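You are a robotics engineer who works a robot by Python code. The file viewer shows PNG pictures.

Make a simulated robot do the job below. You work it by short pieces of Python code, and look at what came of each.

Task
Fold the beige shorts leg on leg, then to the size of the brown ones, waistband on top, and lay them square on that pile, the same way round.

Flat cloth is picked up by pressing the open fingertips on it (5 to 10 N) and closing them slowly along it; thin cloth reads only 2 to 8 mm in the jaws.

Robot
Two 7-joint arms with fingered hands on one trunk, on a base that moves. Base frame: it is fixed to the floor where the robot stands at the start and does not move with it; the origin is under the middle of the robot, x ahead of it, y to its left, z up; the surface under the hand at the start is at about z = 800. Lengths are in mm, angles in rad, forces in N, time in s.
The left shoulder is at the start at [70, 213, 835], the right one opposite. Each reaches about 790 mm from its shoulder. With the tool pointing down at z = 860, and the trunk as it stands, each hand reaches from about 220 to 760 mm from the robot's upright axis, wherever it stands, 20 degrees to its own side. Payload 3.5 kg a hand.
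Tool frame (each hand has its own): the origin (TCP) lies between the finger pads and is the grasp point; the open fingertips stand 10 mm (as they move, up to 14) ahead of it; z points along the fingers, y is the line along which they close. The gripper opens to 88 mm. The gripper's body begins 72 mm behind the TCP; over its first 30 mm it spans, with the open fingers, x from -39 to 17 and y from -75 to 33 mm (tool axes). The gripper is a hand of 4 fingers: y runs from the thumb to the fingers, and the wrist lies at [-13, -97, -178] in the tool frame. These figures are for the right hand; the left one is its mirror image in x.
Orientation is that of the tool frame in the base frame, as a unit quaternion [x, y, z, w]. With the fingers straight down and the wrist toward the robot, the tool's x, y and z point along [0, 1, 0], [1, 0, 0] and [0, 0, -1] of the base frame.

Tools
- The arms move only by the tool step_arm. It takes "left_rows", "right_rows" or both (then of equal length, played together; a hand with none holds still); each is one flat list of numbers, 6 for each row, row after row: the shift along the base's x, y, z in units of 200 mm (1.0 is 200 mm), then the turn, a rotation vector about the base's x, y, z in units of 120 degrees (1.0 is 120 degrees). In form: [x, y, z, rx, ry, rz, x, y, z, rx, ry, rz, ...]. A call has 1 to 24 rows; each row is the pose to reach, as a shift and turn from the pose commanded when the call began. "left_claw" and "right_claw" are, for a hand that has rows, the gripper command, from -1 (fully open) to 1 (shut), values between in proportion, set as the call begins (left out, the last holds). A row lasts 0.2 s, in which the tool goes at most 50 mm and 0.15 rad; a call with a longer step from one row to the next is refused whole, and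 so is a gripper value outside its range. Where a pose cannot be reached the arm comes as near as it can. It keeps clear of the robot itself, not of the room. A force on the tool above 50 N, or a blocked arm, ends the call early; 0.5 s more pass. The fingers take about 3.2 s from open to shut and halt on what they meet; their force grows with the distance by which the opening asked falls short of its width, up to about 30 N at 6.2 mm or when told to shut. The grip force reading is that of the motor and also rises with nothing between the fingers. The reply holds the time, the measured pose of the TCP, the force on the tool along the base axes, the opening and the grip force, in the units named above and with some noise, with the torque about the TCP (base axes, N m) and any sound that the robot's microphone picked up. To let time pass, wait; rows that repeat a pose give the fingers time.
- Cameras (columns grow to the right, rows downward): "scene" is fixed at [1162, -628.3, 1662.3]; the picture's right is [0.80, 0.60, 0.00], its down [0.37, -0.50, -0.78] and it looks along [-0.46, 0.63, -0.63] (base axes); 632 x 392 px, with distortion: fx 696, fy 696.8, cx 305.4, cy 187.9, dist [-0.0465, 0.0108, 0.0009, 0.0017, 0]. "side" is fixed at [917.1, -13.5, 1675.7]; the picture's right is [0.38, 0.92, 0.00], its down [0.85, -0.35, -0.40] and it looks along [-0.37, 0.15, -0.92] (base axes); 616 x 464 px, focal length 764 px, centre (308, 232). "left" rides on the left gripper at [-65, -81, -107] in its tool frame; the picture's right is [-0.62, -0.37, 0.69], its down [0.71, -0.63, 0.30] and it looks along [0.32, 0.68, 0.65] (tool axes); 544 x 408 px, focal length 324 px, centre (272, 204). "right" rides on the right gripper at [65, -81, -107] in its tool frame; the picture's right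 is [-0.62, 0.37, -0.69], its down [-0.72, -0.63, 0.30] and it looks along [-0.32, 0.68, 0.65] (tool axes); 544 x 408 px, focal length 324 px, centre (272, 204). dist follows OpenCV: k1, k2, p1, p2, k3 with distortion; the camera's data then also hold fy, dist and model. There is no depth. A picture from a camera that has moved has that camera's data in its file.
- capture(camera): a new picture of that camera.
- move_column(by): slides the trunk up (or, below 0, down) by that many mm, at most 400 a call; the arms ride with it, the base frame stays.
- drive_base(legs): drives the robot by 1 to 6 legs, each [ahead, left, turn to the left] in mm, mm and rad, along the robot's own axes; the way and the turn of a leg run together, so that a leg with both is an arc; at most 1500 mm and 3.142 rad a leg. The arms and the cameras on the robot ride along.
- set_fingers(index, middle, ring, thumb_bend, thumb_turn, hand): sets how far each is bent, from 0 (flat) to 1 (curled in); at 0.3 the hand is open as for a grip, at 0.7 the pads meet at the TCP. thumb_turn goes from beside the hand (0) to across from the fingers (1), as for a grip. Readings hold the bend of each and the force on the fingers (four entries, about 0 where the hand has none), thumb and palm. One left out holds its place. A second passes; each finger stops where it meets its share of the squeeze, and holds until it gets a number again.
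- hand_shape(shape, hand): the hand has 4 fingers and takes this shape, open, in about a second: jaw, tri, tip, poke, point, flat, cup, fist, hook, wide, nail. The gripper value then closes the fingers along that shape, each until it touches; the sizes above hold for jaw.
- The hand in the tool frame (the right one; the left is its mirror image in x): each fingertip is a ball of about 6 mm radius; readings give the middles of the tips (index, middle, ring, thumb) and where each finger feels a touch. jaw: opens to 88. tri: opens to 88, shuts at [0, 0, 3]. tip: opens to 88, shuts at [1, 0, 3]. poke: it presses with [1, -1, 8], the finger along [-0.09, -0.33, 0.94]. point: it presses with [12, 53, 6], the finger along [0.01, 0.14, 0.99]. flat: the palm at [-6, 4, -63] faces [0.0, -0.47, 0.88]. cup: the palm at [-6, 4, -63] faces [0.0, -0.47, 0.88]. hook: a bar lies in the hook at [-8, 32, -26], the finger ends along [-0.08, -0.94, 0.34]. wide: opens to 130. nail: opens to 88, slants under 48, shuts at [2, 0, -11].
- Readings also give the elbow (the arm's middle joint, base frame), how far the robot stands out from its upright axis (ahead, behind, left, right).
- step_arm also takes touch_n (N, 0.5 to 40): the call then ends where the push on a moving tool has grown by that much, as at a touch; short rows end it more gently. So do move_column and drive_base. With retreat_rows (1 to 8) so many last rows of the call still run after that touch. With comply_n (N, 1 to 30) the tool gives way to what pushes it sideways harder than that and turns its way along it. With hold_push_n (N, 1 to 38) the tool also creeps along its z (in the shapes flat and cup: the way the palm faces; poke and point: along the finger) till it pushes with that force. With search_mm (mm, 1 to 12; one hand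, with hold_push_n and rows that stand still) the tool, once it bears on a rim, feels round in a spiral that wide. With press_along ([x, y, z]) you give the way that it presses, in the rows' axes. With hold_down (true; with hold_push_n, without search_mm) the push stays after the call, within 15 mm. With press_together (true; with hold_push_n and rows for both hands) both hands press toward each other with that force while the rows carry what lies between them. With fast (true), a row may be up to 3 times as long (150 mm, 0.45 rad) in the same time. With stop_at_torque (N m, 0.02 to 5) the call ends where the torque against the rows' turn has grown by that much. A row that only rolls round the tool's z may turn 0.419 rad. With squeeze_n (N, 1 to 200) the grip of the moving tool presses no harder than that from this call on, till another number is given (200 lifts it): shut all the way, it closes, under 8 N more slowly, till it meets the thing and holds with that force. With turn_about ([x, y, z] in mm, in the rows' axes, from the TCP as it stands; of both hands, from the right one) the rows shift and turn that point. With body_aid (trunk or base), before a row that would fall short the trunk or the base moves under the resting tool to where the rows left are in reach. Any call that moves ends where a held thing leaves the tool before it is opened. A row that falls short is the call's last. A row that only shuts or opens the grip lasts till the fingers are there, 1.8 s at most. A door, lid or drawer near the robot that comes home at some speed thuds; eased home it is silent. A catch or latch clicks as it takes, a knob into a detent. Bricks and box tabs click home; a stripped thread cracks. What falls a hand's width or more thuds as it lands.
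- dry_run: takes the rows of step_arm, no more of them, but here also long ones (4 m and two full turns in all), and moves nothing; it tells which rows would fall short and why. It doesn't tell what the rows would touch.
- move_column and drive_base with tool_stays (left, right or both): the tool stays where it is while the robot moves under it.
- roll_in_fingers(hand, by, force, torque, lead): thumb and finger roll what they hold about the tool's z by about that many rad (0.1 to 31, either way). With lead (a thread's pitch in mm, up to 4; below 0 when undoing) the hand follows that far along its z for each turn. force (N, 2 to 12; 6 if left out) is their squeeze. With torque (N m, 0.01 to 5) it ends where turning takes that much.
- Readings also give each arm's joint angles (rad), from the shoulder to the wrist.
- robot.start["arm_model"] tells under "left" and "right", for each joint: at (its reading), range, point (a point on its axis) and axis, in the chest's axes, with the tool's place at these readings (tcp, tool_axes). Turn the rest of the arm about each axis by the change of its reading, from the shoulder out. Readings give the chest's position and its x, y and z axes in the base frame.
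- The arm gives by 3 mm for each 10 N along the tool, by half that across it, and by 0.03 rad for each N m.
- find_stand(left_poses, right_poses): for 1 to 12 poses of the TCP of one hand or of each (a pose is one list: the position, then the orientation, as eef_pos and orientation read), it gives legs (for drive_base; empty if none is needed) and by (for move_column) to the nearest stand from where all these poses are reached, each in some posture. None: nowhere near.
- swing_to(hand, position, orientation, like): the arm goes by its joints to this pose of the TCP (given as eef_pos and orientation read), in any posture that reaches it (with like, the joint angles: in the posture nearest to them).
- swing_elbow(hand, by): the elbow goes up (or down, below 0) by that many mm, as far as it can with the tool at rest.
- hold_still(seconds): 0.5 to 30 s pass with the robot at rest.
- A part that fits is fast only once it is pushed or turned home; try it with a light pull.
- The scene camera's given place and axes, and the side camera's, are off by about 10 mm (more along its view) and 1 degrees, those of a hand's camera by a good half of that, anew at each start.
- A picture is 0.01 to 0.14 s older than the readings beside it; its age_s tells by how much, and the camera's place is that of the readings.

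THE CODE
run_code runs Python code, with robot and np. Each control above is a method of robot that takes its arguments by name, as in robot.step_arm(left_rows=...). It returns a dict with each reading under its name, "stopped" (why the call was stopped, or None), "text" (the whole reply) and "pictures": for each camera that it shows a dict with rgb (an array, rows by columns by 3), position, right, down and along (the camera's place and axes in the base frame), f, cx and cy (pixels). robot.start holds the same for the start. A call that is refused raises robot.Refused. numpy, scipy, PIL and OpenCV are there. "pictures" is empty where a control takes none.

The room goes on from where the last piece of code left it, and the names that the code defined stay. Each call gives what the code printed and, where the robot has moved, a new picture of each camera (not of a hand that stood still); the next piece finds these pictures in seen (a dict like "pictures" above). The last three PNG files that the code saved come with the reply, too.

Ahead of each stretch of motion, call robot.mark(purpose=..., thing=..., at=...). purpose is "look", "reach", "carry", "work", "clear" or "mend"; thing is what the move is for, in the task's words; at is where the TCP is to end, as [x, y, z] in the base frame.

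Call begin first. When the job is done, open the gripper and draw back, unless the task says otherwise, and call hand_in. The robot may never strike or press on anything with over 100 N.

Request:
begin()

```text
The code runs in /workdir/runs/start0.
t: 0.0
left_eef_pos: [485.2, 285.1, 997.1]
left_orientation: [0.704, 0.71, 0.001, -0.001]
left_force: [0.0, 0.0, 0.0]
left_ft_torque: [0.0, 0.0, 0.0]
left_width: 87.5
left_grasp_force: 0.0
left_shape: jaw
left_bend: [0.3, 0.3, 0.3, 0.3, 0.97]
left_finger forces: [0.0, 0.0, 0.0, 0.0, 0.0, 0.1]
left_fingertips: [[-5.5, 49.4, 1.4], [8.8, 49.6, 3.2], [22.8, 49.8, -0.4], [0.0, -51.1, 1.3]]
left_joint angles: [2.829, -0.201, -0.983, 1.255, -1.342, -0.707, 0.618]
left_elbow: [175.1, 178.0, 1109.9]
right_eef_pos: [527.1, -196.8, 1126.0]
right_orientation: [0.707, 0.707, -0.003, 0.0]
right_force: [0.0, 0.0, 0.0]
right_ft_torque: [0.0, 0.0, 0.0]
right_width: 87.5
right_grasp_force: 0.1
right_shape: jaw
right_bend: [0.3, 0.3, 0.3, 0.3, 0.97]
right_finger forces: [0.1, 0.0, 0.1, 0.0, 0.0, 0.1]
right_fingertips: [[4.9, 48.6, 2.1], [-9.0, 50.0, 3.1], [-22.4, 49.0, 0.0], [-0.2, -50.5, 0.9]]
right_joint angles: [2.609, -0.026, -0.017, 0.236, 0.15, -1.731, -0.133]
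right_elbow: [245.1, -205.0, 1074.0]
trunk travel left (down, up): [-398.0, 442.0]
robot x, y, heading: [-2.2, 0.7, -0.008]
stands out: [590.0, 260.0, 380.0, 270.0]
chest position: [2.2, 0.4, 834.8]
chest axes: [[1.0, 0.0, -0.0028], [0.0, 1.0, -0.0002], [0.0028, 0.0002, 1.0]]
at 0 s; pictures: scene, right, left, side
```

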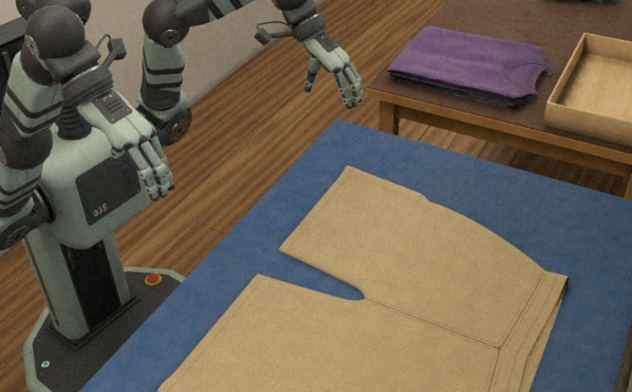

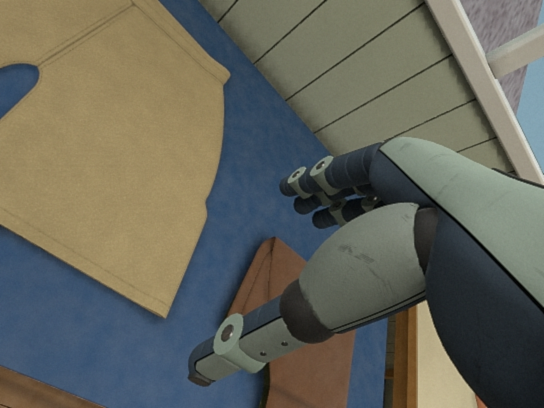

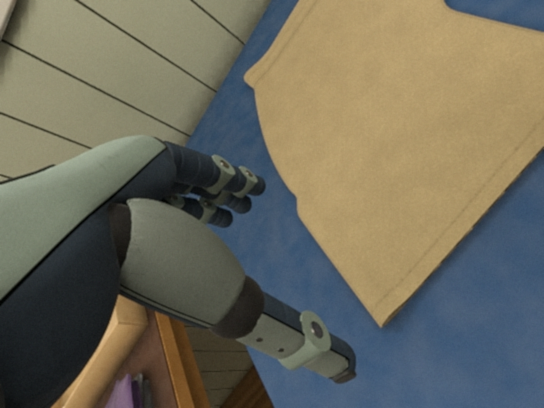

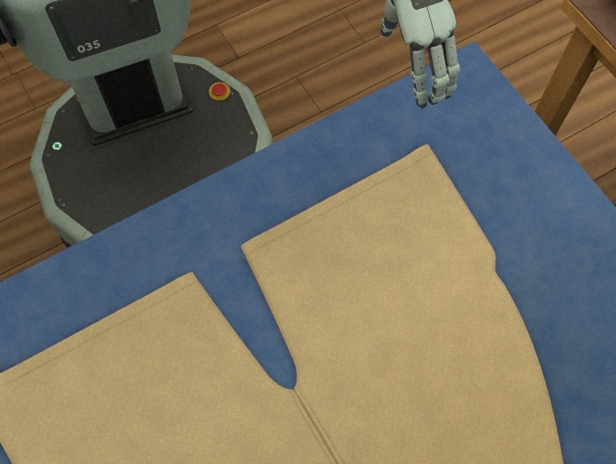

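```python
import numpy as np, cv2, json
from PIL import Image
print(robot.start.keys())
for k,v in robot.start['pictures'].items():
    print(k,{a:(b if a!='rgb' else b.shape) for a,b in v.items()})
print(robot.start['arm_model'])
print(robot.start['text'])
import os; print(os.getcwd(), os.listdir('.'))
P0=robot.start['pictures']
for k in ['scene','right','side']:
    im=Image.fromarray(P0[k]['rgb']); im.resize((im.width*2,im.height*2),Image.LANCZOS).save(f'{k}_big.png')
```

```text
dict_keys(['stopped', 'text', 't', 'left_eef_pos', 'left_orientation', 'left_force', 'left_ft_torque', 'left_width', 'left_grasp_force', 'left_shape', 'left_bend', 'left_finger forces', 'left_fingertips', 'left_joint angles', 'left_elbow', 'right_eef_pos', 'right_orientation', 'right_force', 'right_ft_torque', 'right_width', 'right_grasp_force', 'right_shape', 'right_bend', 'right_finger forces', 'right_fingertips', 'right_joint angles', 'right_elbow', 'trunk travel left (down, up)', 'robot x, y, heading', 'stands out', 'chest position', 'chest axes', 'pictures', 'arm_model'])
scene {'position': array([1162. , -628.3, 1662.3]), 'right': array([0.8029, 0.596 , 0.    ]), 'down': array([ 0.3735, -0.5032, -0.7793]), 'along': array([-0.4645,  0.6257, -0.6267]), 'f': 696.0, 'cx': 305.4, 'cy': 187.9, 'fy': 696.8, 'dist': array([-0.0465,  0.0108,  0.0009,  0.0017,  0.    ]), 'model': 'radial', 'age_s': 0.077, 'rgb': (392, 632, 3)}
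right {'position': array([ 445.8, -131.8, 1232.9]), 'right': array([ 0.3717, -0.6171,  0.6937]), 'down': array([-0.6303, -0.7163, -0.2995]), 'along': array([ 0.6816, -0.3258, -0.6551]), 'f': 324.1, 'cx': 272.0, 'cy': 204.0, 'age_s': 0.019, 'rgb': (408, 544, 3)}
left {'position': array([ 404. ,  218.6, 1104.3]), 'right': array([-0.3624, -0.6214, -0.6946]), 'down': array([-0.6359,  0.7098, -0.3031]), 'along': array([ 0.6814,  0.3318, -0.6524]), 'f': 324.1, 'cx': 272.0, 'cy': 204.0, 'age_s': 0.029, 'rgb': (408, 544, 3)}
side {'position': array([ 917.1,  -13.5, 1675.7]), 'right': array([0.3823, 0.9241, 0.    ]), 'down': array([ 0.8458, -0.3499, -0.4028]), 'along': array([-0.3722,  0.154 , -0.9153]), 'f': 763.7, 'cx': 308.0, 'cy': 232.0, 'age_s': 0.084, 'rgb': (464, 616, 3)}
{'left': {'at': [2.8297, -0.20071, -0.98262, 1.25507, -1.34268, -0.70633, 0.61872], 'range': [[-1.15192, 2.96706], [-0.40143, 2.56563], [-2.56563, 2.56563], [0.03491, 2.51327], [-1.46608, 1.46608], [-2.00713, 2.00713], [-3.00197, 3.00197]], 'point': [[67.7, 145.2, 0.4], [67.7, 212.7, 0.4], [94.1, 195.1, 83.0], [172.4, 177.4, 275.5], [317.9, 322.6, 363.3], [381.8, 296.0, 342.6], [415.2, 296.4, 298.8]], 'axis': [[0.0, -1.0, -0.0002], [-0.9526, -0.0001, 0.3042], [-0.2981, 0.1995, -0.9335], [-0.7589, 0.5437, 0.3585], [0.1035, -0.4428, 0.8906], [-0.4547, -0.8175, -0.3535], [-0.6058, -0.0071, 0.7956]], 'slides': [False, False, False, False, False, False, False], 'tcp': [479.7, 284.7, 165.2], 'tool_axes': [[-0.0083, 1.0, 0.0027], [1.0, 0.0082, 0.005], [0.005, 0.0027, -1.0]]}, 'right': {'at': [2.60892, -0.02688, -0.01745, 0.23544, 0.1501, -1.73172, -0.13282], 'range': [[-1.15192, 2.96706], [-0.40143, 2.56563], [-2.56563, 2.56563], [0.03491, 2.51327], [-1.46608, 1.46608], [-2.00713, 2.00713], [-3.00197, 3.00197]],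 'point': [[67.7, -145.6, 0.3], [67.7, -213.0, 0.3], [112.4, -210.7, 76.7], [241.7, -205.7, 240.2], [374.4, -200.2, 420.0], [423.9, -209.4, 471.9], [457.0, -209.5, 428.0]], 'axis': [[0.0, -1.0, -0.0002], [0.8628, 0.0001, -0.5055], [0.5053, 0.0267, 0.8625], [0.0014, 0.9995, -0.0317], [0.7213, -0.023, -0.6923], [-0.105, -0.9915, -0.0764], [0.6023, -0.0023, -0.7983]], 'slides': [False, False, False, False, False, False, False], 'tcp': [520.9, -197.3, 294.1], 'tool_axes': [[-0.0008, 1.0, -0.0034], [1.0, 0.0008, 0.0006], [0.0006, -0.0034, -1.0]]}}
t: 0.0
left_eef_pos: [485.2, 285.1, 997.1]
left_orientation: [0.704, 0.71, 0.001, -0.001]
left_force: [0.0, 0.0, 0.0]
left_ft_torque: [0.0, 0.0, 0.0]
left_width: 87.5
left_grasp_force: 0.0
left_shape: jaw
left_bend: [0.3, 0.3, 0.3, 0.3, 0.97]
left_finger forces: [0.0, 0.0, 0.0, 0.0, 0.0, 0.1]
left_fingertips: [[-5.5, 49.4, 1.4], [8.8, 49.6, 3.2], [22.8, 49.8, -0.4], [0.0, -51.1, 1.3]]
left_joint angles: [2.829, -0.201, -0.983, 1.255, -1.342, -0.707, 0.618]
left_elbow: [175.1, 178.0, 1109.9]
right_eef_pos: [527.1, -196.8, 1126.0]
right_orientation: [0.707, 0.707, -0.003, 0.0]
right_force: [0.0, 0.0, 0.0]
right_ft_torque: [0.0, 0.0, 0.0]
right_width: 87.5
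right_grasp_force: 0.1
right_shape: jaw
right_bend: [0.3, 0.3, 0.3, 0.3, 0.97]
right_finger forces: [0.1, 0.0, 0.1, 0.0, 0.0, 0.1]
right_fingertips: [[4.9, 48.6, 2.1], [-9.0, 50.0, 3.1], [-22.4, 49.0, 0.0], [-0.2, -50.5, 0.9]]
right_joint angles: [2.609, -0.026, -0.017, 0.236, 0.15, -1.731, -0.133]
right_elbow: [245.1, -205.0, 1074.0]
trunk travel left (down, up): [-398.0, 442.0]
robot x, y, heading: [-2.2, 0.7, -0.008]
stands out: [590.0, 260.0, 380.0, 270.0]
chest position: [2.2, 0.4, 834.8]
chest axes: [[1.0, 0.0, -0.0028], [0.0, 1.0, -0.0002], [0.0028, 0.0002, 1.0]]
/workdir/runs/start0 ['now.json', '.link', '.new', '.mark', '.shown', 'printed.txt', 'pics']
at 0 s; pictures: scene_big.png, right_big.png, side_big.png
```

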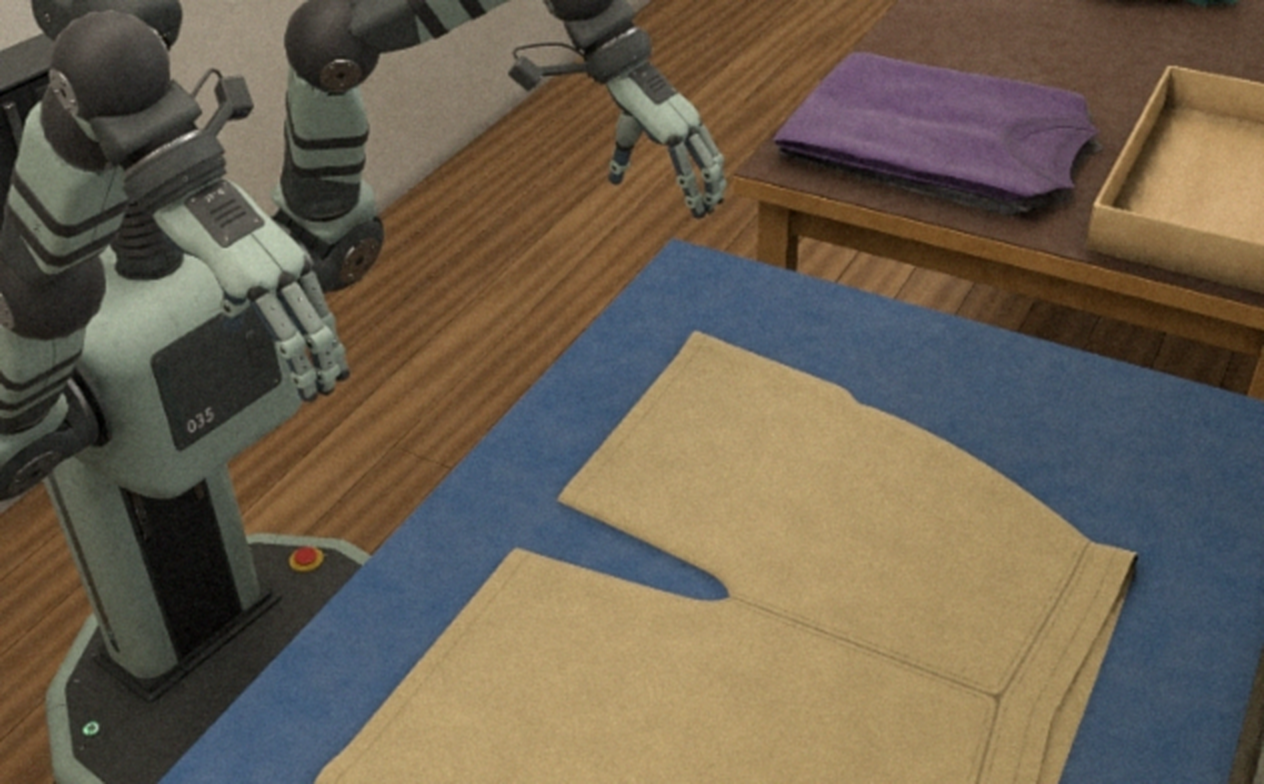

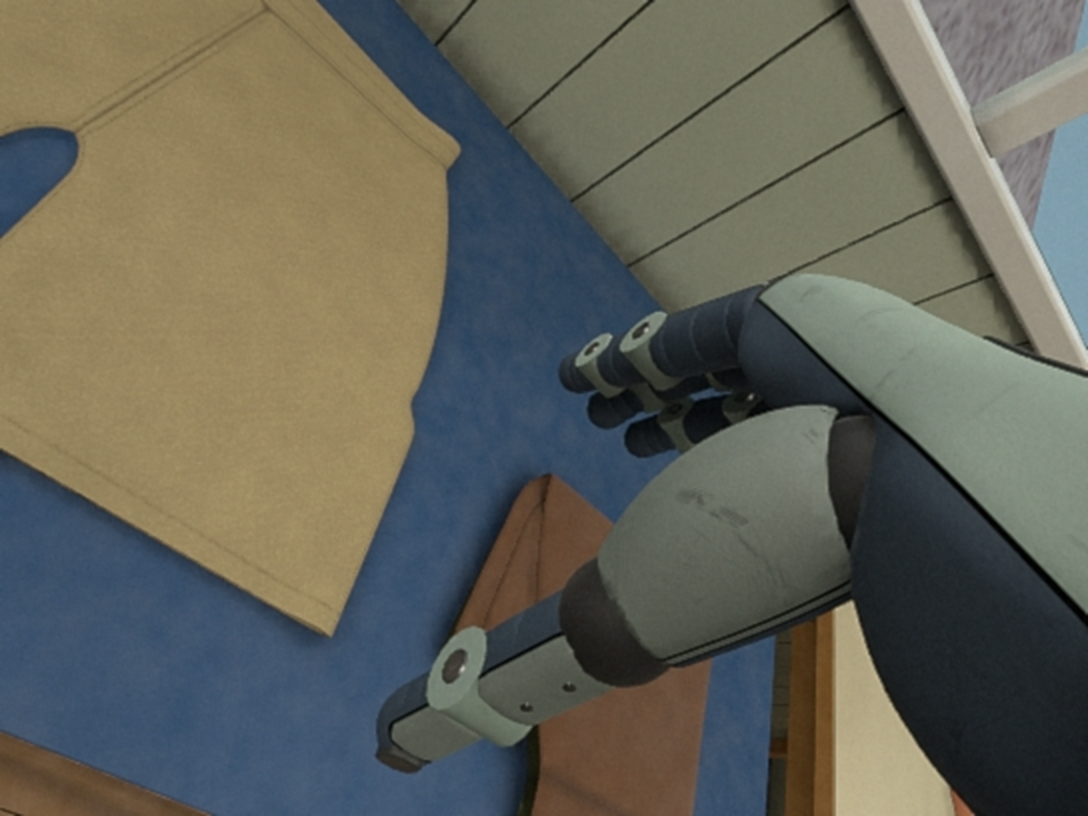

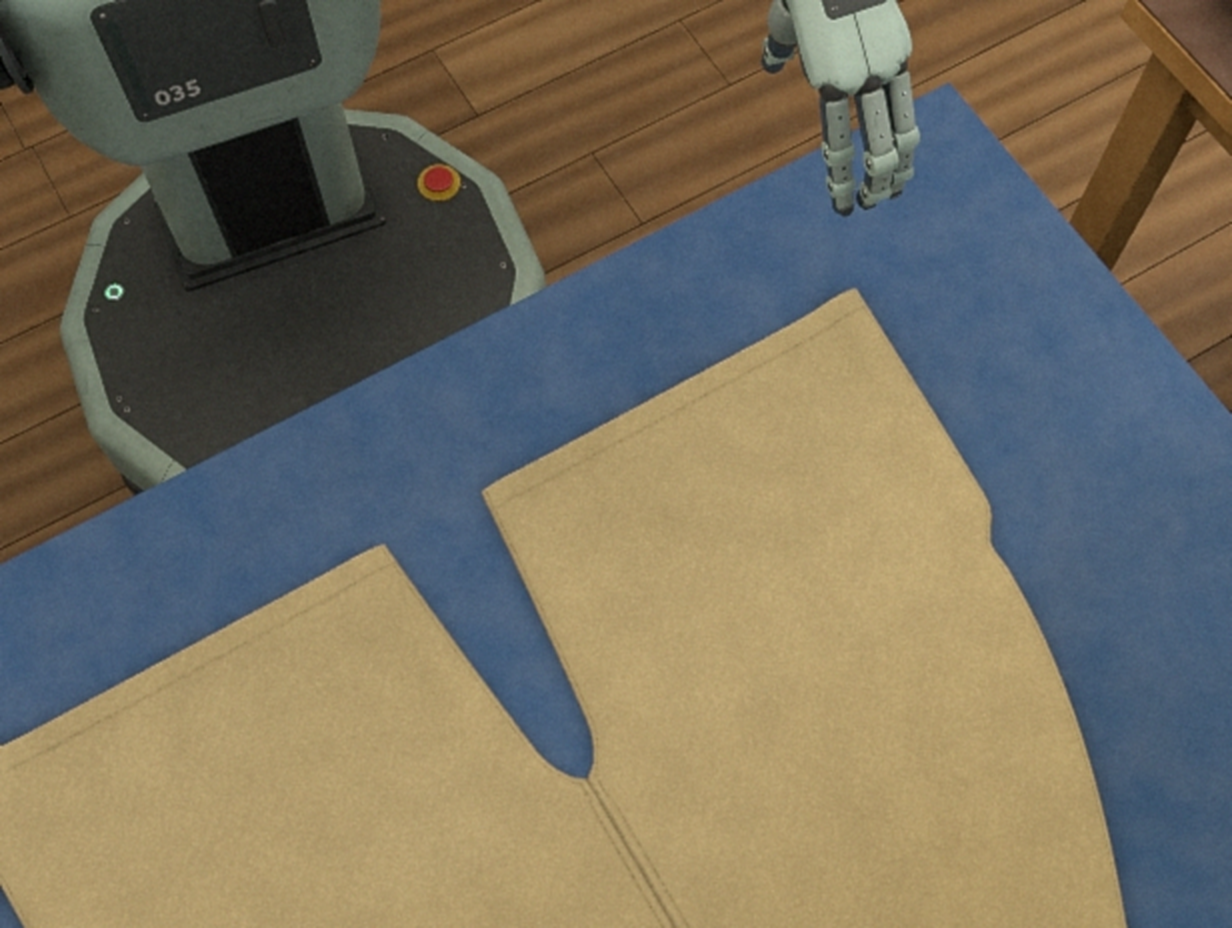

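```python
def proj(c,P):
    P=np.asarray(P,float); d=P-c['position']
    x=d@c['right']; y=d@c['down']; z=d@c['along']
    z=np.where(z<1,np.nan,z)
    a=x/z; b=y/z
    if 'dist' in c:
        k1,k2,p1,p2,k3=c['dist']; r2=a*a+b*b
        s=1+k1*r2+k2*r2*r2+k3*r2**3
        a,b=a*s+2*p1*a*b+p2*(r2+2*a*a), b*s+p1*(r2+2*b*b)+2*p2*a*b
    return np.stack([c['cx']+c['f']*a,c['cy']+c.get('fy',c['f'])*b],-1)
def ray(c,u,v):
    a=(u-c['cx'])/c['f']; b=(v-c['cy'])/c.get('fy',c['f'])
    if 'dist' in c:
        K=np.array([[c['f'],0,c['cx']],[0,c['fy'],c['cy']],[0,0,1]])
        a,b=cv2.undistortPoints(np.array([[[u,v]]],float),K,np.array(c['dist']))[0,0]
    d=a*c['right']+b*c['down']+c['along']; return d/np.linalg.norm(d)
def hit(c,u,v,z=800):
    d=ray(c,u,v); return c['position']+d*(z-c['position'][2])/d[2]
def ortho(c,z=800,xr=(250,1150),yr=(-850,550),s=1.0,grid=True):
    # picture: up = +x, left = +y
    xs=np.arange(xr[1],xr[0],-1/s); ys=np.arange(yr[1],yr[0],-1/s)
    X,Y=np.meshgrid(xs,ys,indexing='ij')
    uv=np.nan_to_num(proj(c,np.stack([X,Y,np.full_like(X,z)],-1)),nan=-1e3).astype(np.float32)
    im=cv2.remap(np.ascontiguousarray(c['rgb']),uv[...,0],uv[...,1],cv2.INTER_CUBIC)
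    if grid:
        ov=im.copy()
        for x in range(int(np.ceil(xr[0]/100))*100,xr[1],100):
            r=int((xr[1]-x)*s); cv2.line(ov,(0,r),(im.shape[1],r),(255,255,255),1)
        for y in range(int(np.ceil(yr[0]/100))*100,yr[1],100):
            q=int((yr[1]-y)*s); cv2.line(ov,(q,0),(q,im.shape[0]),(255,255,255),1)
        im=cv2.addWeighted(im,0.7,ov,0.3,0)
        for x in range(int(np.ceil(xr[0]/100))*100,xr[1],100):
            cv2.putText(im,str(x),(2,int((xr[1]-x)*s)-2),0,0.45,(255,255,0),1)
        for y in range(int(np.ceil(yr[0]/100))*100,yr[1],100):
            cv2.putText(im,str(y),(int((yr[1]-y)*s)+2,12),0,0.45,(255,255,0),1)
    return im
def save(im,n): Image.fromarray(im).save(n)
for k in ['scene','right','side']:
    save(ortho(P0[k]),f'o_{k}.png')
```

```text
at 0 s; pictures: o_scene.png, o_right.png, o_side.png
```

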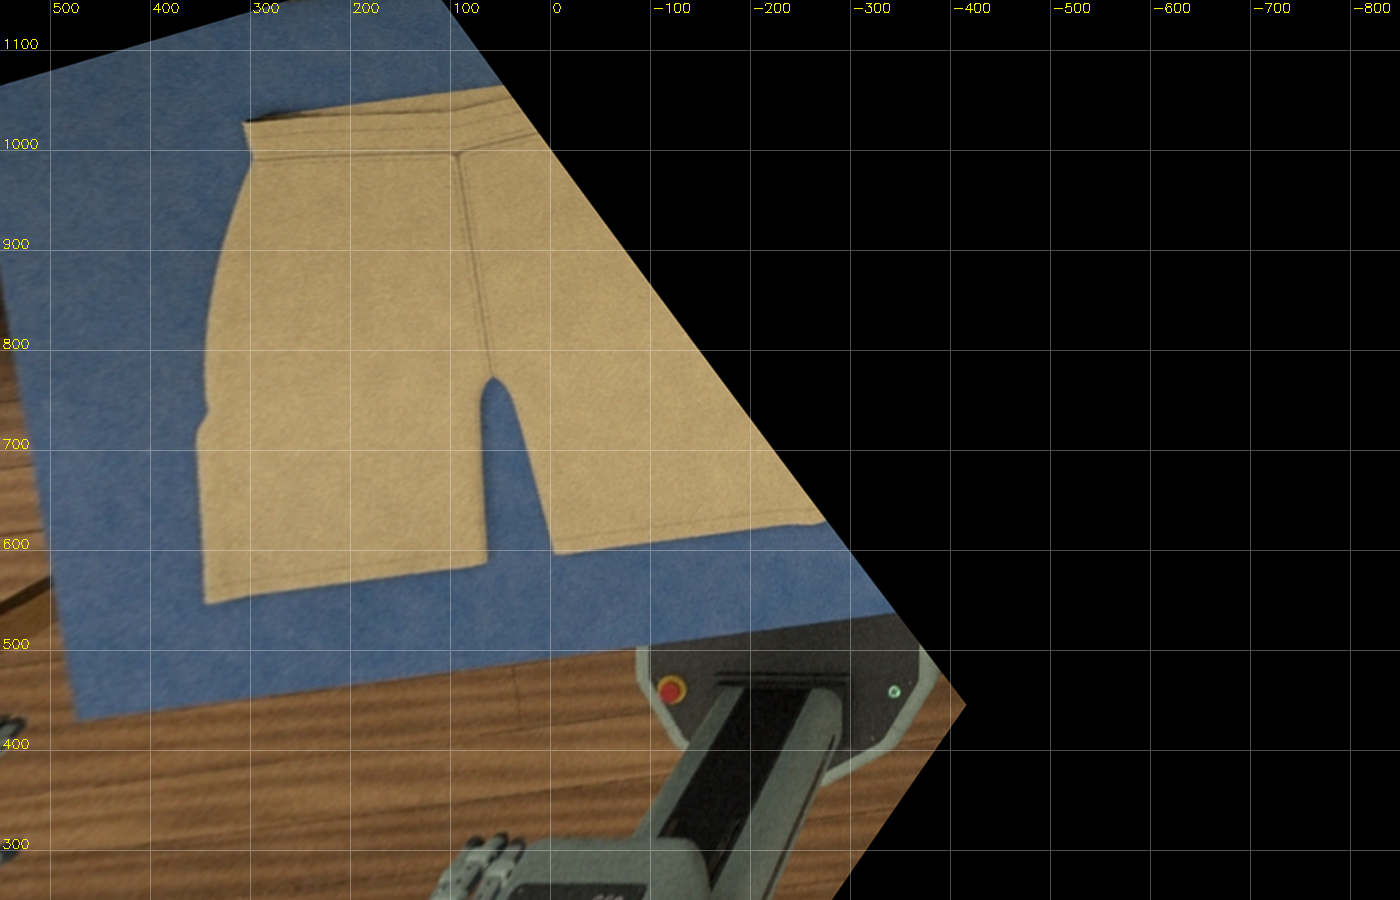

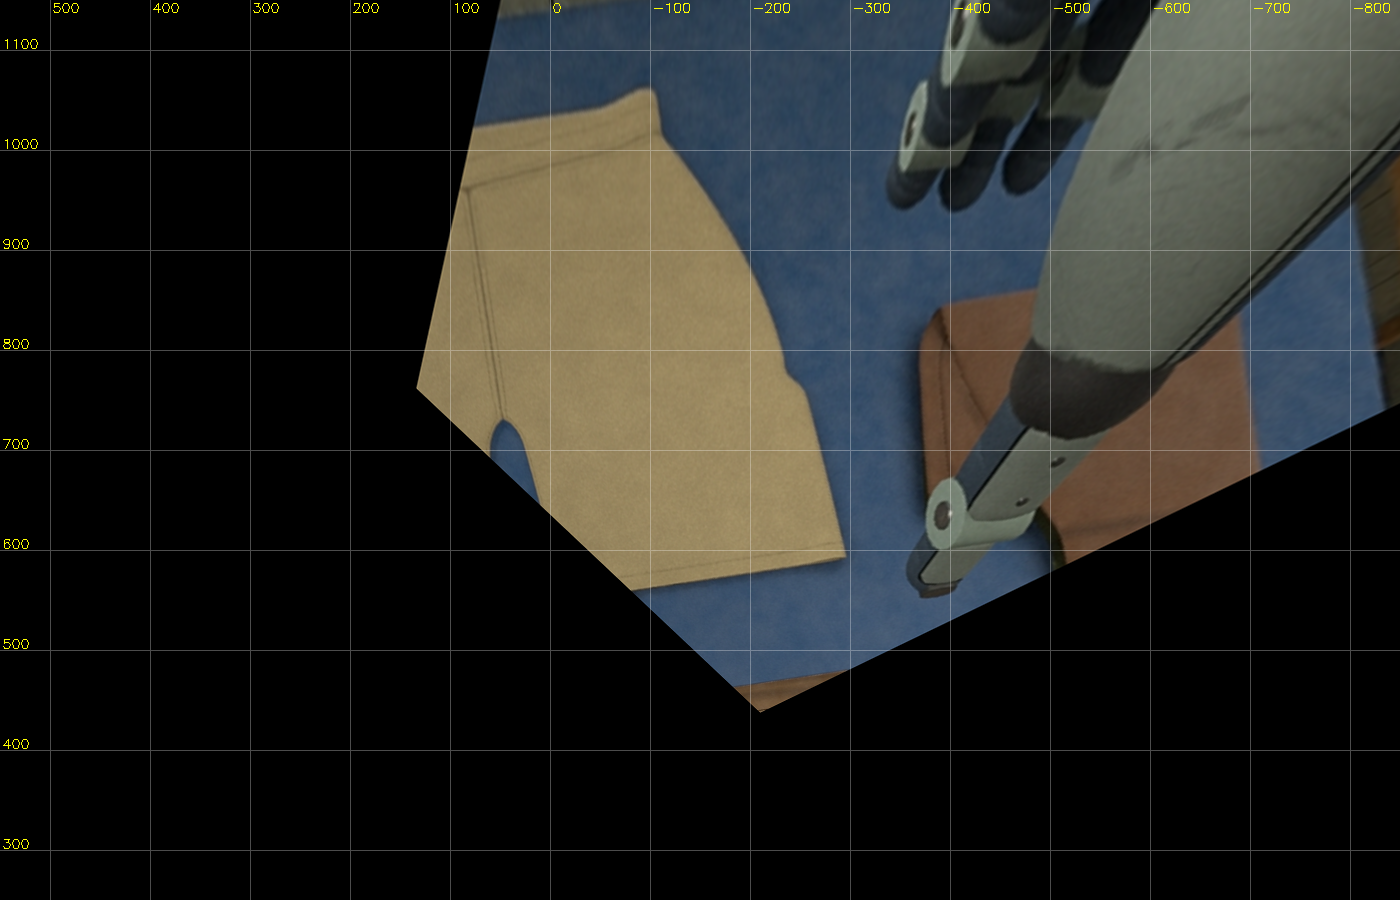

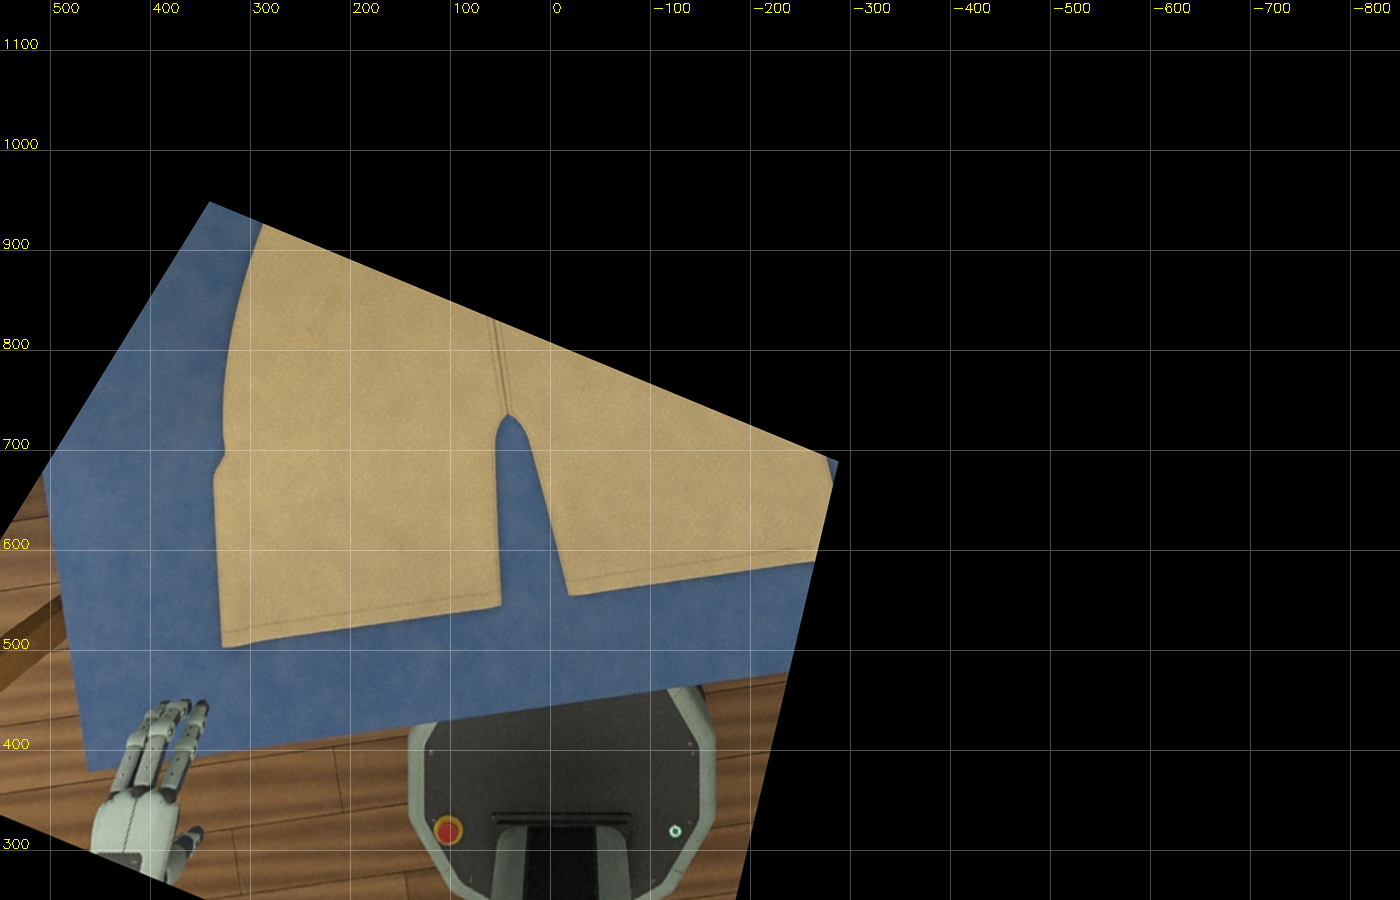

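```python
save(ortho(P0['left']),'o_left.png')
im=Image.fromarray(P0['right']['rgb']).crop((200,210,400,408)); im.resize((1000,990),Image.LANCZOS).save('crop.png')
im=Image.fromarray(P0['scene']['rgb']).crop((440,240,632,392)); im.resize((192*6,152*6),Image.LANCZOS).save('crop2.png')
```

```text
at 0 s; pictures: o_left.png, crop.png, crop2.png
```

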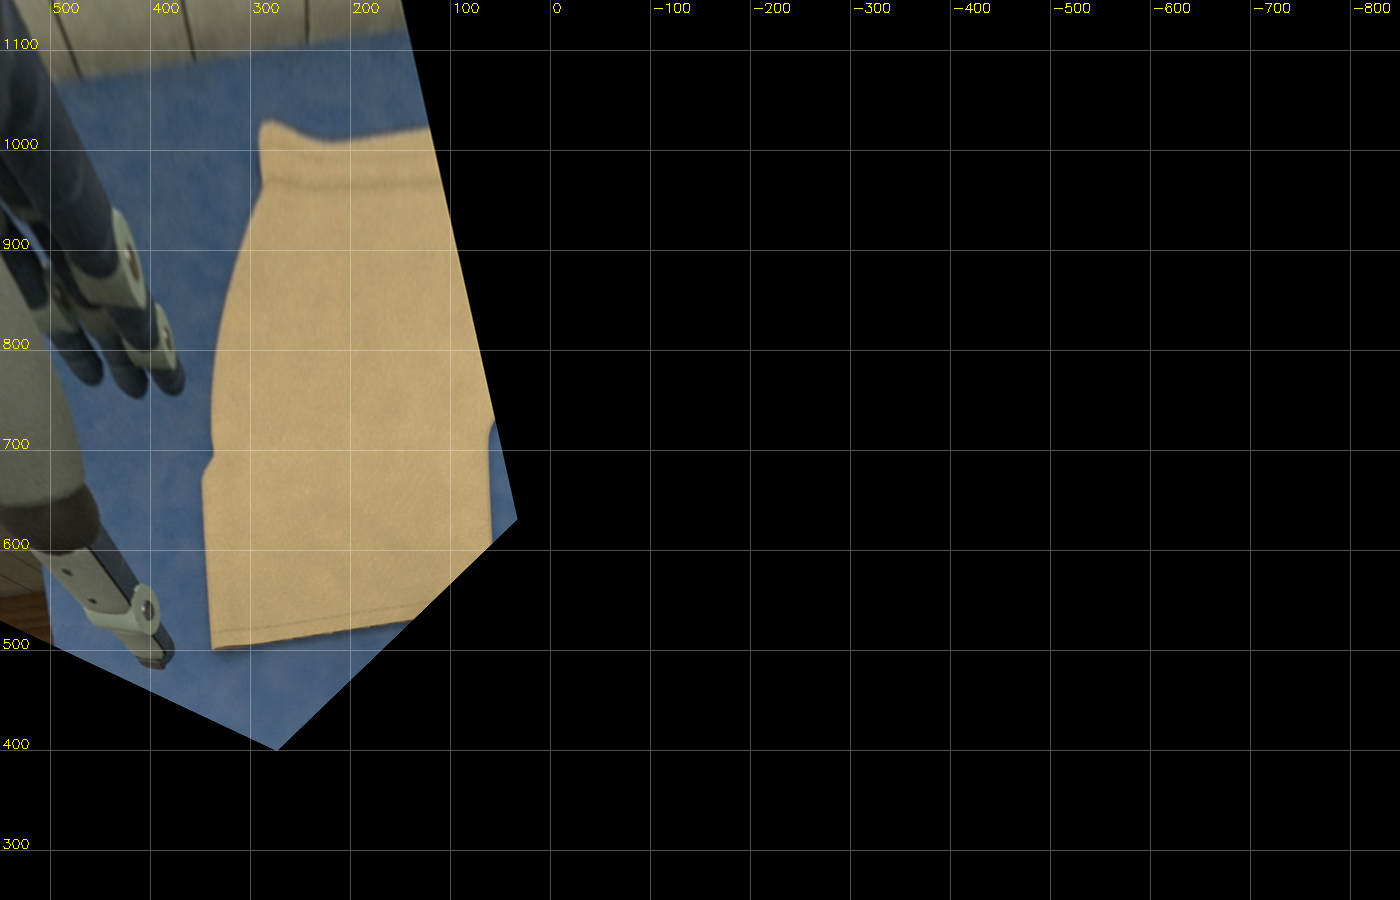

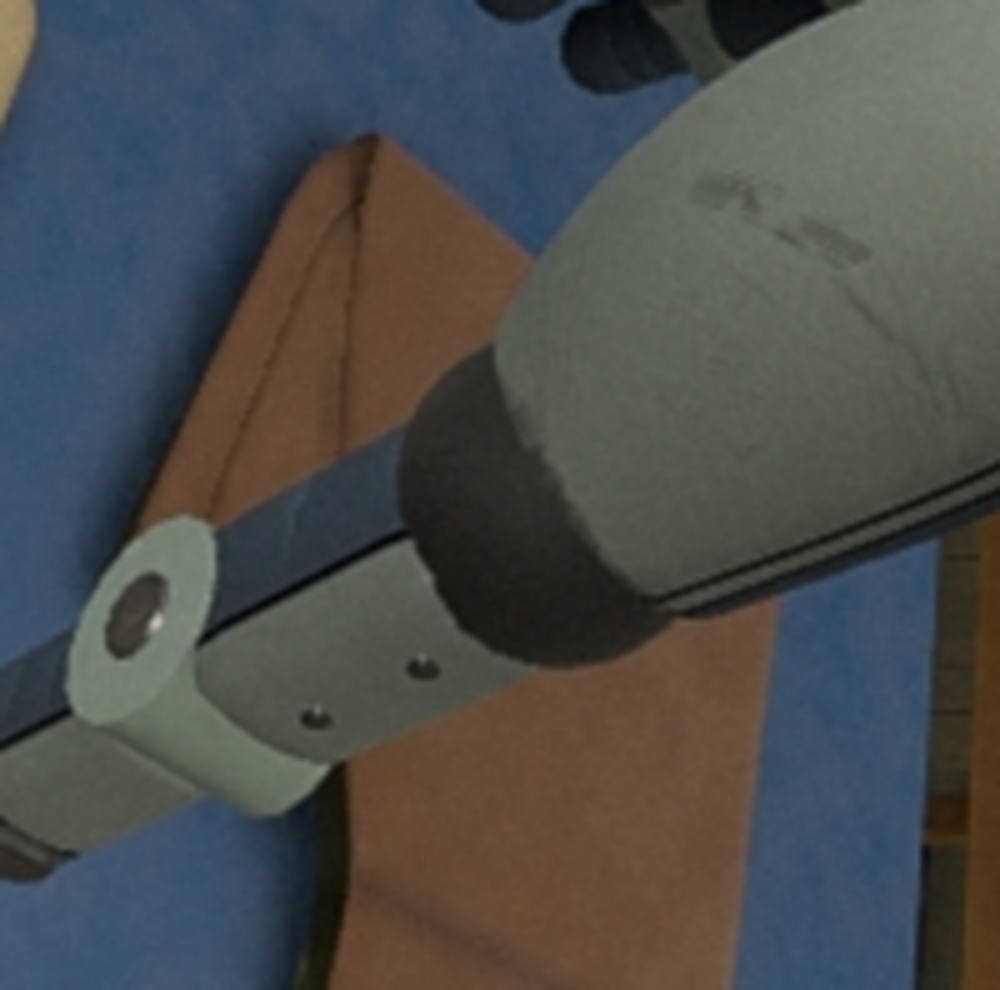

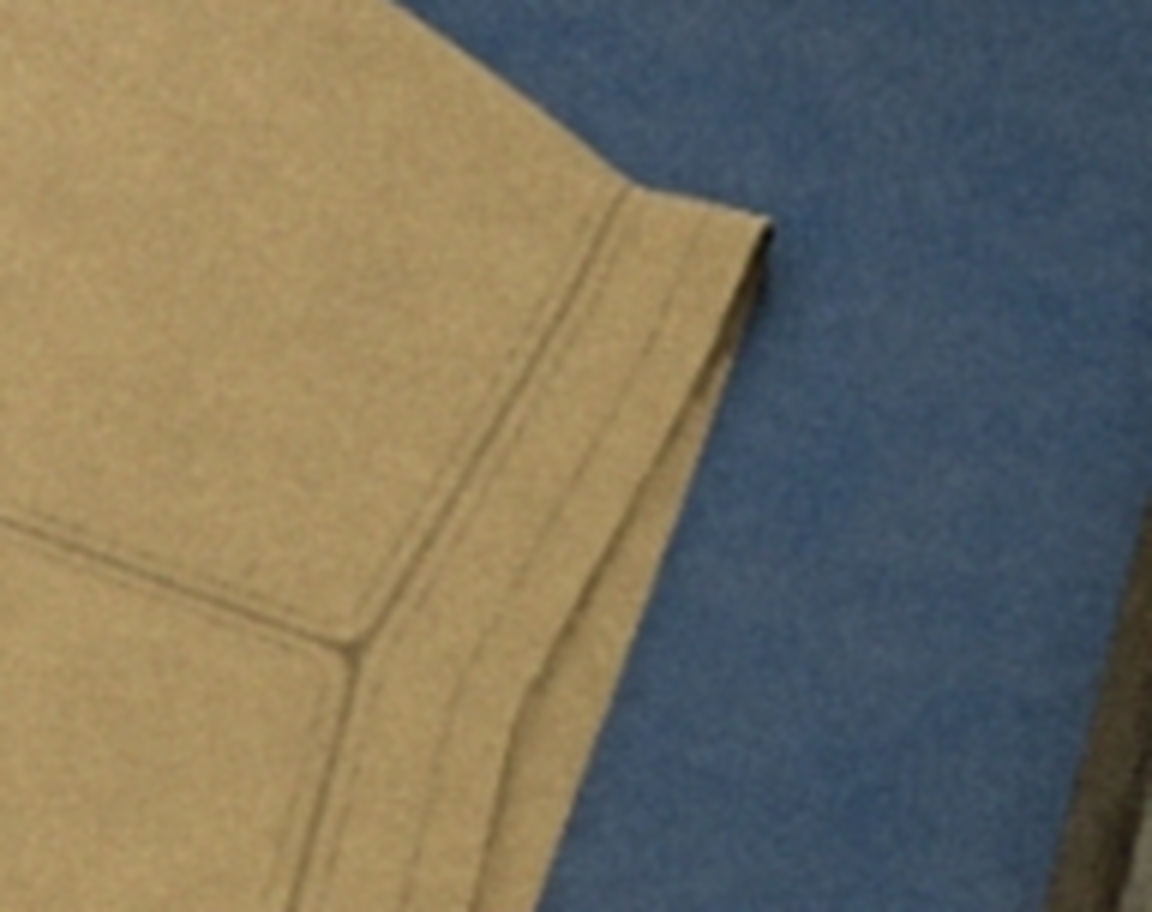

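```python
from scipy.spatial.transform import Rotation as Rot
from scipy.optimize import least_squares
def Rz(a): return Rot.from_rotvec([0,0,a]).as_matrix()
R0=np.array([[0,1,0],[1,0,0],[0,0,-1]],float).T  # columns tool x,y,z
def quat(R): return Rot.from_matrix(R).as_quat().tolist()
TH=np.radians(8.4)
def T2B(u,v,z=800): return Rz(TH)@np.array([u,v,z],float)
def B2T(p): return Rz(-TH)@np.array(p,float)
for name,c,pts in [('side',P0['side'],[(429,144.5),(241.5,245.5),(293,389),(192,272),(474,42),(0,284)]),
                   ('right',P0['right'],[(166,318),(38,66),(133,4),(230,75),(275,237),(0,365),(395,310),(387,400)]),
                   ('left',P0['left'],[(382,326),(244,78)]),
                   ('scene',P0['scene'],[(348,165.5),(279.5,249),(363,299),(258,274),(336,120),(498,348),(569,276)])]:
    for p in pts:
        h=hit(c,*p,803); print(name,p,h.round(),B2T(h).round())
def pose(u,v,z,yaw): return list(T2B(u,v,z))+quat(Rz(TH+yaw)@R0)
print(robot.find_stand(left_poses=[pose(1000,100,812,0)],right_poses=[pose(1000,-200,812,0)]))
print(robot.find_stand(left_poses=[pose(1100,100,812,0)],right_poses=[pose(1100,-200,812,0)]))
print(robot.find_stand(left_poses=[pose(1000,-235,812,0),pose(1000,110,812,0)],right_poses=[pose(570,-355,812,0),pose(570,230,812,0.8)]))
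print(robot.find_stand(right_poses=[pose(1000,-235,812,0),pose(1000,110,812,0)],left_poses=[pose(570,-355,812,-0.8),pose(570,230,812,0)]))
```

```text
side (429, 144.5) [507. 328. 803.] [549. 251. 803.]
side (241.5, 245.5) [548.  50. 803.] [549. -30. 803.]
side (293, 389) [737.  42. 803.] [735. -66. 803.]
side (192, 272) [557. -18. 803.] [549. -99. 803.]
side (474, 42) [382. 460. 803.] [445. 399. 803.]
side (0, 284) [ 483. -238.  803.] [ 443. -306.  803.]
right (166, 318) [ 593. -295.  803.] [ 544. -379.  803.]
right (38, 66) [731.  46. 803.] [730. -61. 803.]
right (133, 4) [956.  81. 803.] [958. -59. 803.]
right (230, 75) [1053. -105.  803.] [1027. -258.  803.]
right (275, 237) [ 839. -388.  803.] [ 773. -506.  803.]
right (0, 365) [ 463. -183.  803.] [ 432. -248.  803.]
right (395, 310) [ 987. -829.  803.] [ 855. -964.  803.]
right (387, 400) [ 761. -844.  803.] [ 629. -946.  803.]
left (382, 326) [500. 335. 803.] [544. 259. 803.]
left (244, 78) [1013.  288.  803.] [1045.  137.  803.]
scene (348, 165.5) [552. 341. 803.] [595. 256. 803.]
scene (279.5, 249) [591.  63. 803.] [594. -24. 803.]
scene (363, 299) [775.  52. 803.] [774. -62. 803.]
scene (258, 274) [600.  -7. 803.] [592. -95. 803.]
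scene (336, 120) [435. 465. 803.] [499. 397. 803.]
scene (498, 348) [997.  91. 803.] [999. -55. 803.]
scene (569, 276) [1030.  306.  803.] [1064.  152.  803.]
{'stopped': None, 'text': 'legs: [[450.0, 0.0, 0.0]]\nby: 200.0', 'legs': [[450.0, 0.0, 0.0]], 'by': 200.0, 'pictures': {}}
{'stopped': None, 'text': 'legs: [[450.0, 0.0, 0.0], [0.0, 0.0, 0.262]]\nby: 200.0', 'legs': [[450.0, 0.0, 0.0], [0.0, 0.0, 0.262]], 'by': 200.0, 'pictures': {}}
{'stopped': None, 'text': 'legs: None\nby: None', 'legs': None, 'by': None, 'pictures': {}}
{'stopped': None, 'text': 'legs: None\nby: None', 'legs': None, 'by': None, 'pictures': {}}
at 0 s; pictures: scene, side
```

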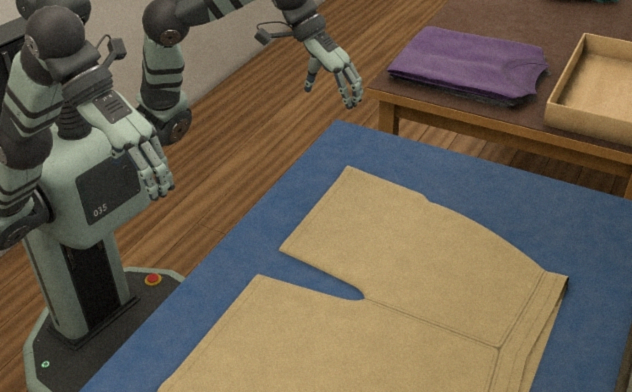

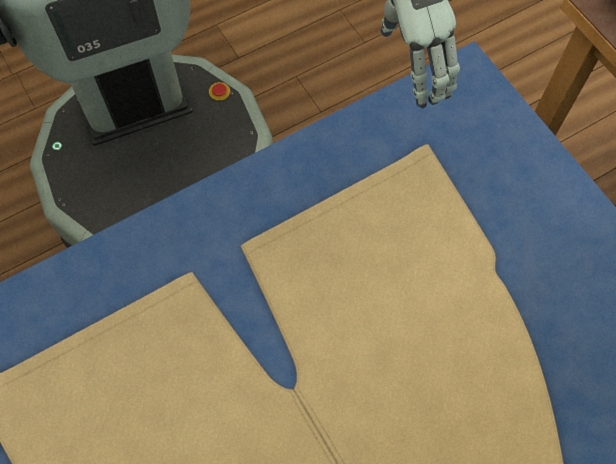

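```python
def crop(c,box,k,name,pts=None,step=20):
    rgb=c['rgb'] if isinstance(c,dict) else c
    x0,y0,x1,y1=box
    im=cv2.resize(np.ascontiguousarray(rgb[y0:y1,x0:x1]),None,fx=k,fy=k,interpolation=cv2.INTER_CUBIC)
    for x in range(int(np.ceil(x0/step))*step,x1,step):
        q=int((x-x0+0.5)*k); cv2.line(im,(q,0),(q,8),(255,255,0),1); cv2.putText(im,str(x),(q-12,20),0,0.4,(255,255,0),1)
    for y in range(int(np.ceil(y0/step))*step,y1,step):
        q=int((y-y0+0.5)*k); cv2.line(im,(0,q),(8,q),(255,255,0),1); cv2.putText(im,str(y),(10,q+4),0,0.4,(255,255,0),1)
    if pts is not None:
        for p in pts:
            if np.all(np.isfinite(p)): cv2.circle(im,(int((p[0]-x0+0.5)*k),int((p[1]-y0+0.5)*k)),3,(255,0,0),-1)
    if name: save(im,name)
    return im
def tips(r,h):
    R=Rot.from_quat(r[h+'_orientation']).as_matrix()
    return np.array(r[h+'_eef_pos'])+np.array(r[h+'_fingertips'])@R.T
S=robot.start
tp=np.vstack([tips(S,'left'),tips(S,'right')])
print(tp.round()); print(proj(P0['scene'],tp).round(1)); print(proj(P0['side'],tp).round(1))
crop(P0['scene'],(0,0,400,392),3,'c1.png',proj(P0['scene'],tp))
crop(P0['side'],(0,0,480,260),3,'c2.png',proj(P0['side'],tp))
print(proj(P0['left'],tp[:4]).round(1),proj(P0['right'],tp[4:]).round(1))
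a=crop(P0['left'],(180,140,400,408),3,None,proj(P0['left'],tp[:4])); b=crop(P0['right'],(150,140,370,408),3,None,proj(P0['right'],tp[4:]))
save(np.hstack([a,b]),'c3.png')
```

```text
[[ 535.  280.  996.]
 [ 535.  294.  994.]
 [ 535.  308.  998.]
 [ 434.  285.  996.]
 [ 576. -192. 1124.]
 [ 577. -206. 1123.]
 [ 576. -219. 1126.]
 [ 477. -197. 1125.]]
[[325.9  94.3]
 [330.4  91.9]
 [334.8  87. ]
 [284.3  76.8]
 [140.  173.1]
 [132.7 179.5]
 [123.7 182.6]
 [ 86.1 147.1]]
[[ 425.9   88.4]
 [ 437.8   85.1]
 [ 450.2   79. ]
 [ 389.9   16.8]
 [ -65.   227. ]
 [ -81.7  235.1]
 [-100.9  238.4]
 [ -95.6  128.5]]
[[253.9 192.2]
 [241.1 211.1]
 [222.1 226.1]
 [339.  377.6]] [[289.3 193. ]
 [303.5 209.7]
 [320.7 225.7]
 [206.  375.1]]
at 0 s; pictures: c1.png, c2.png, c3.png
```

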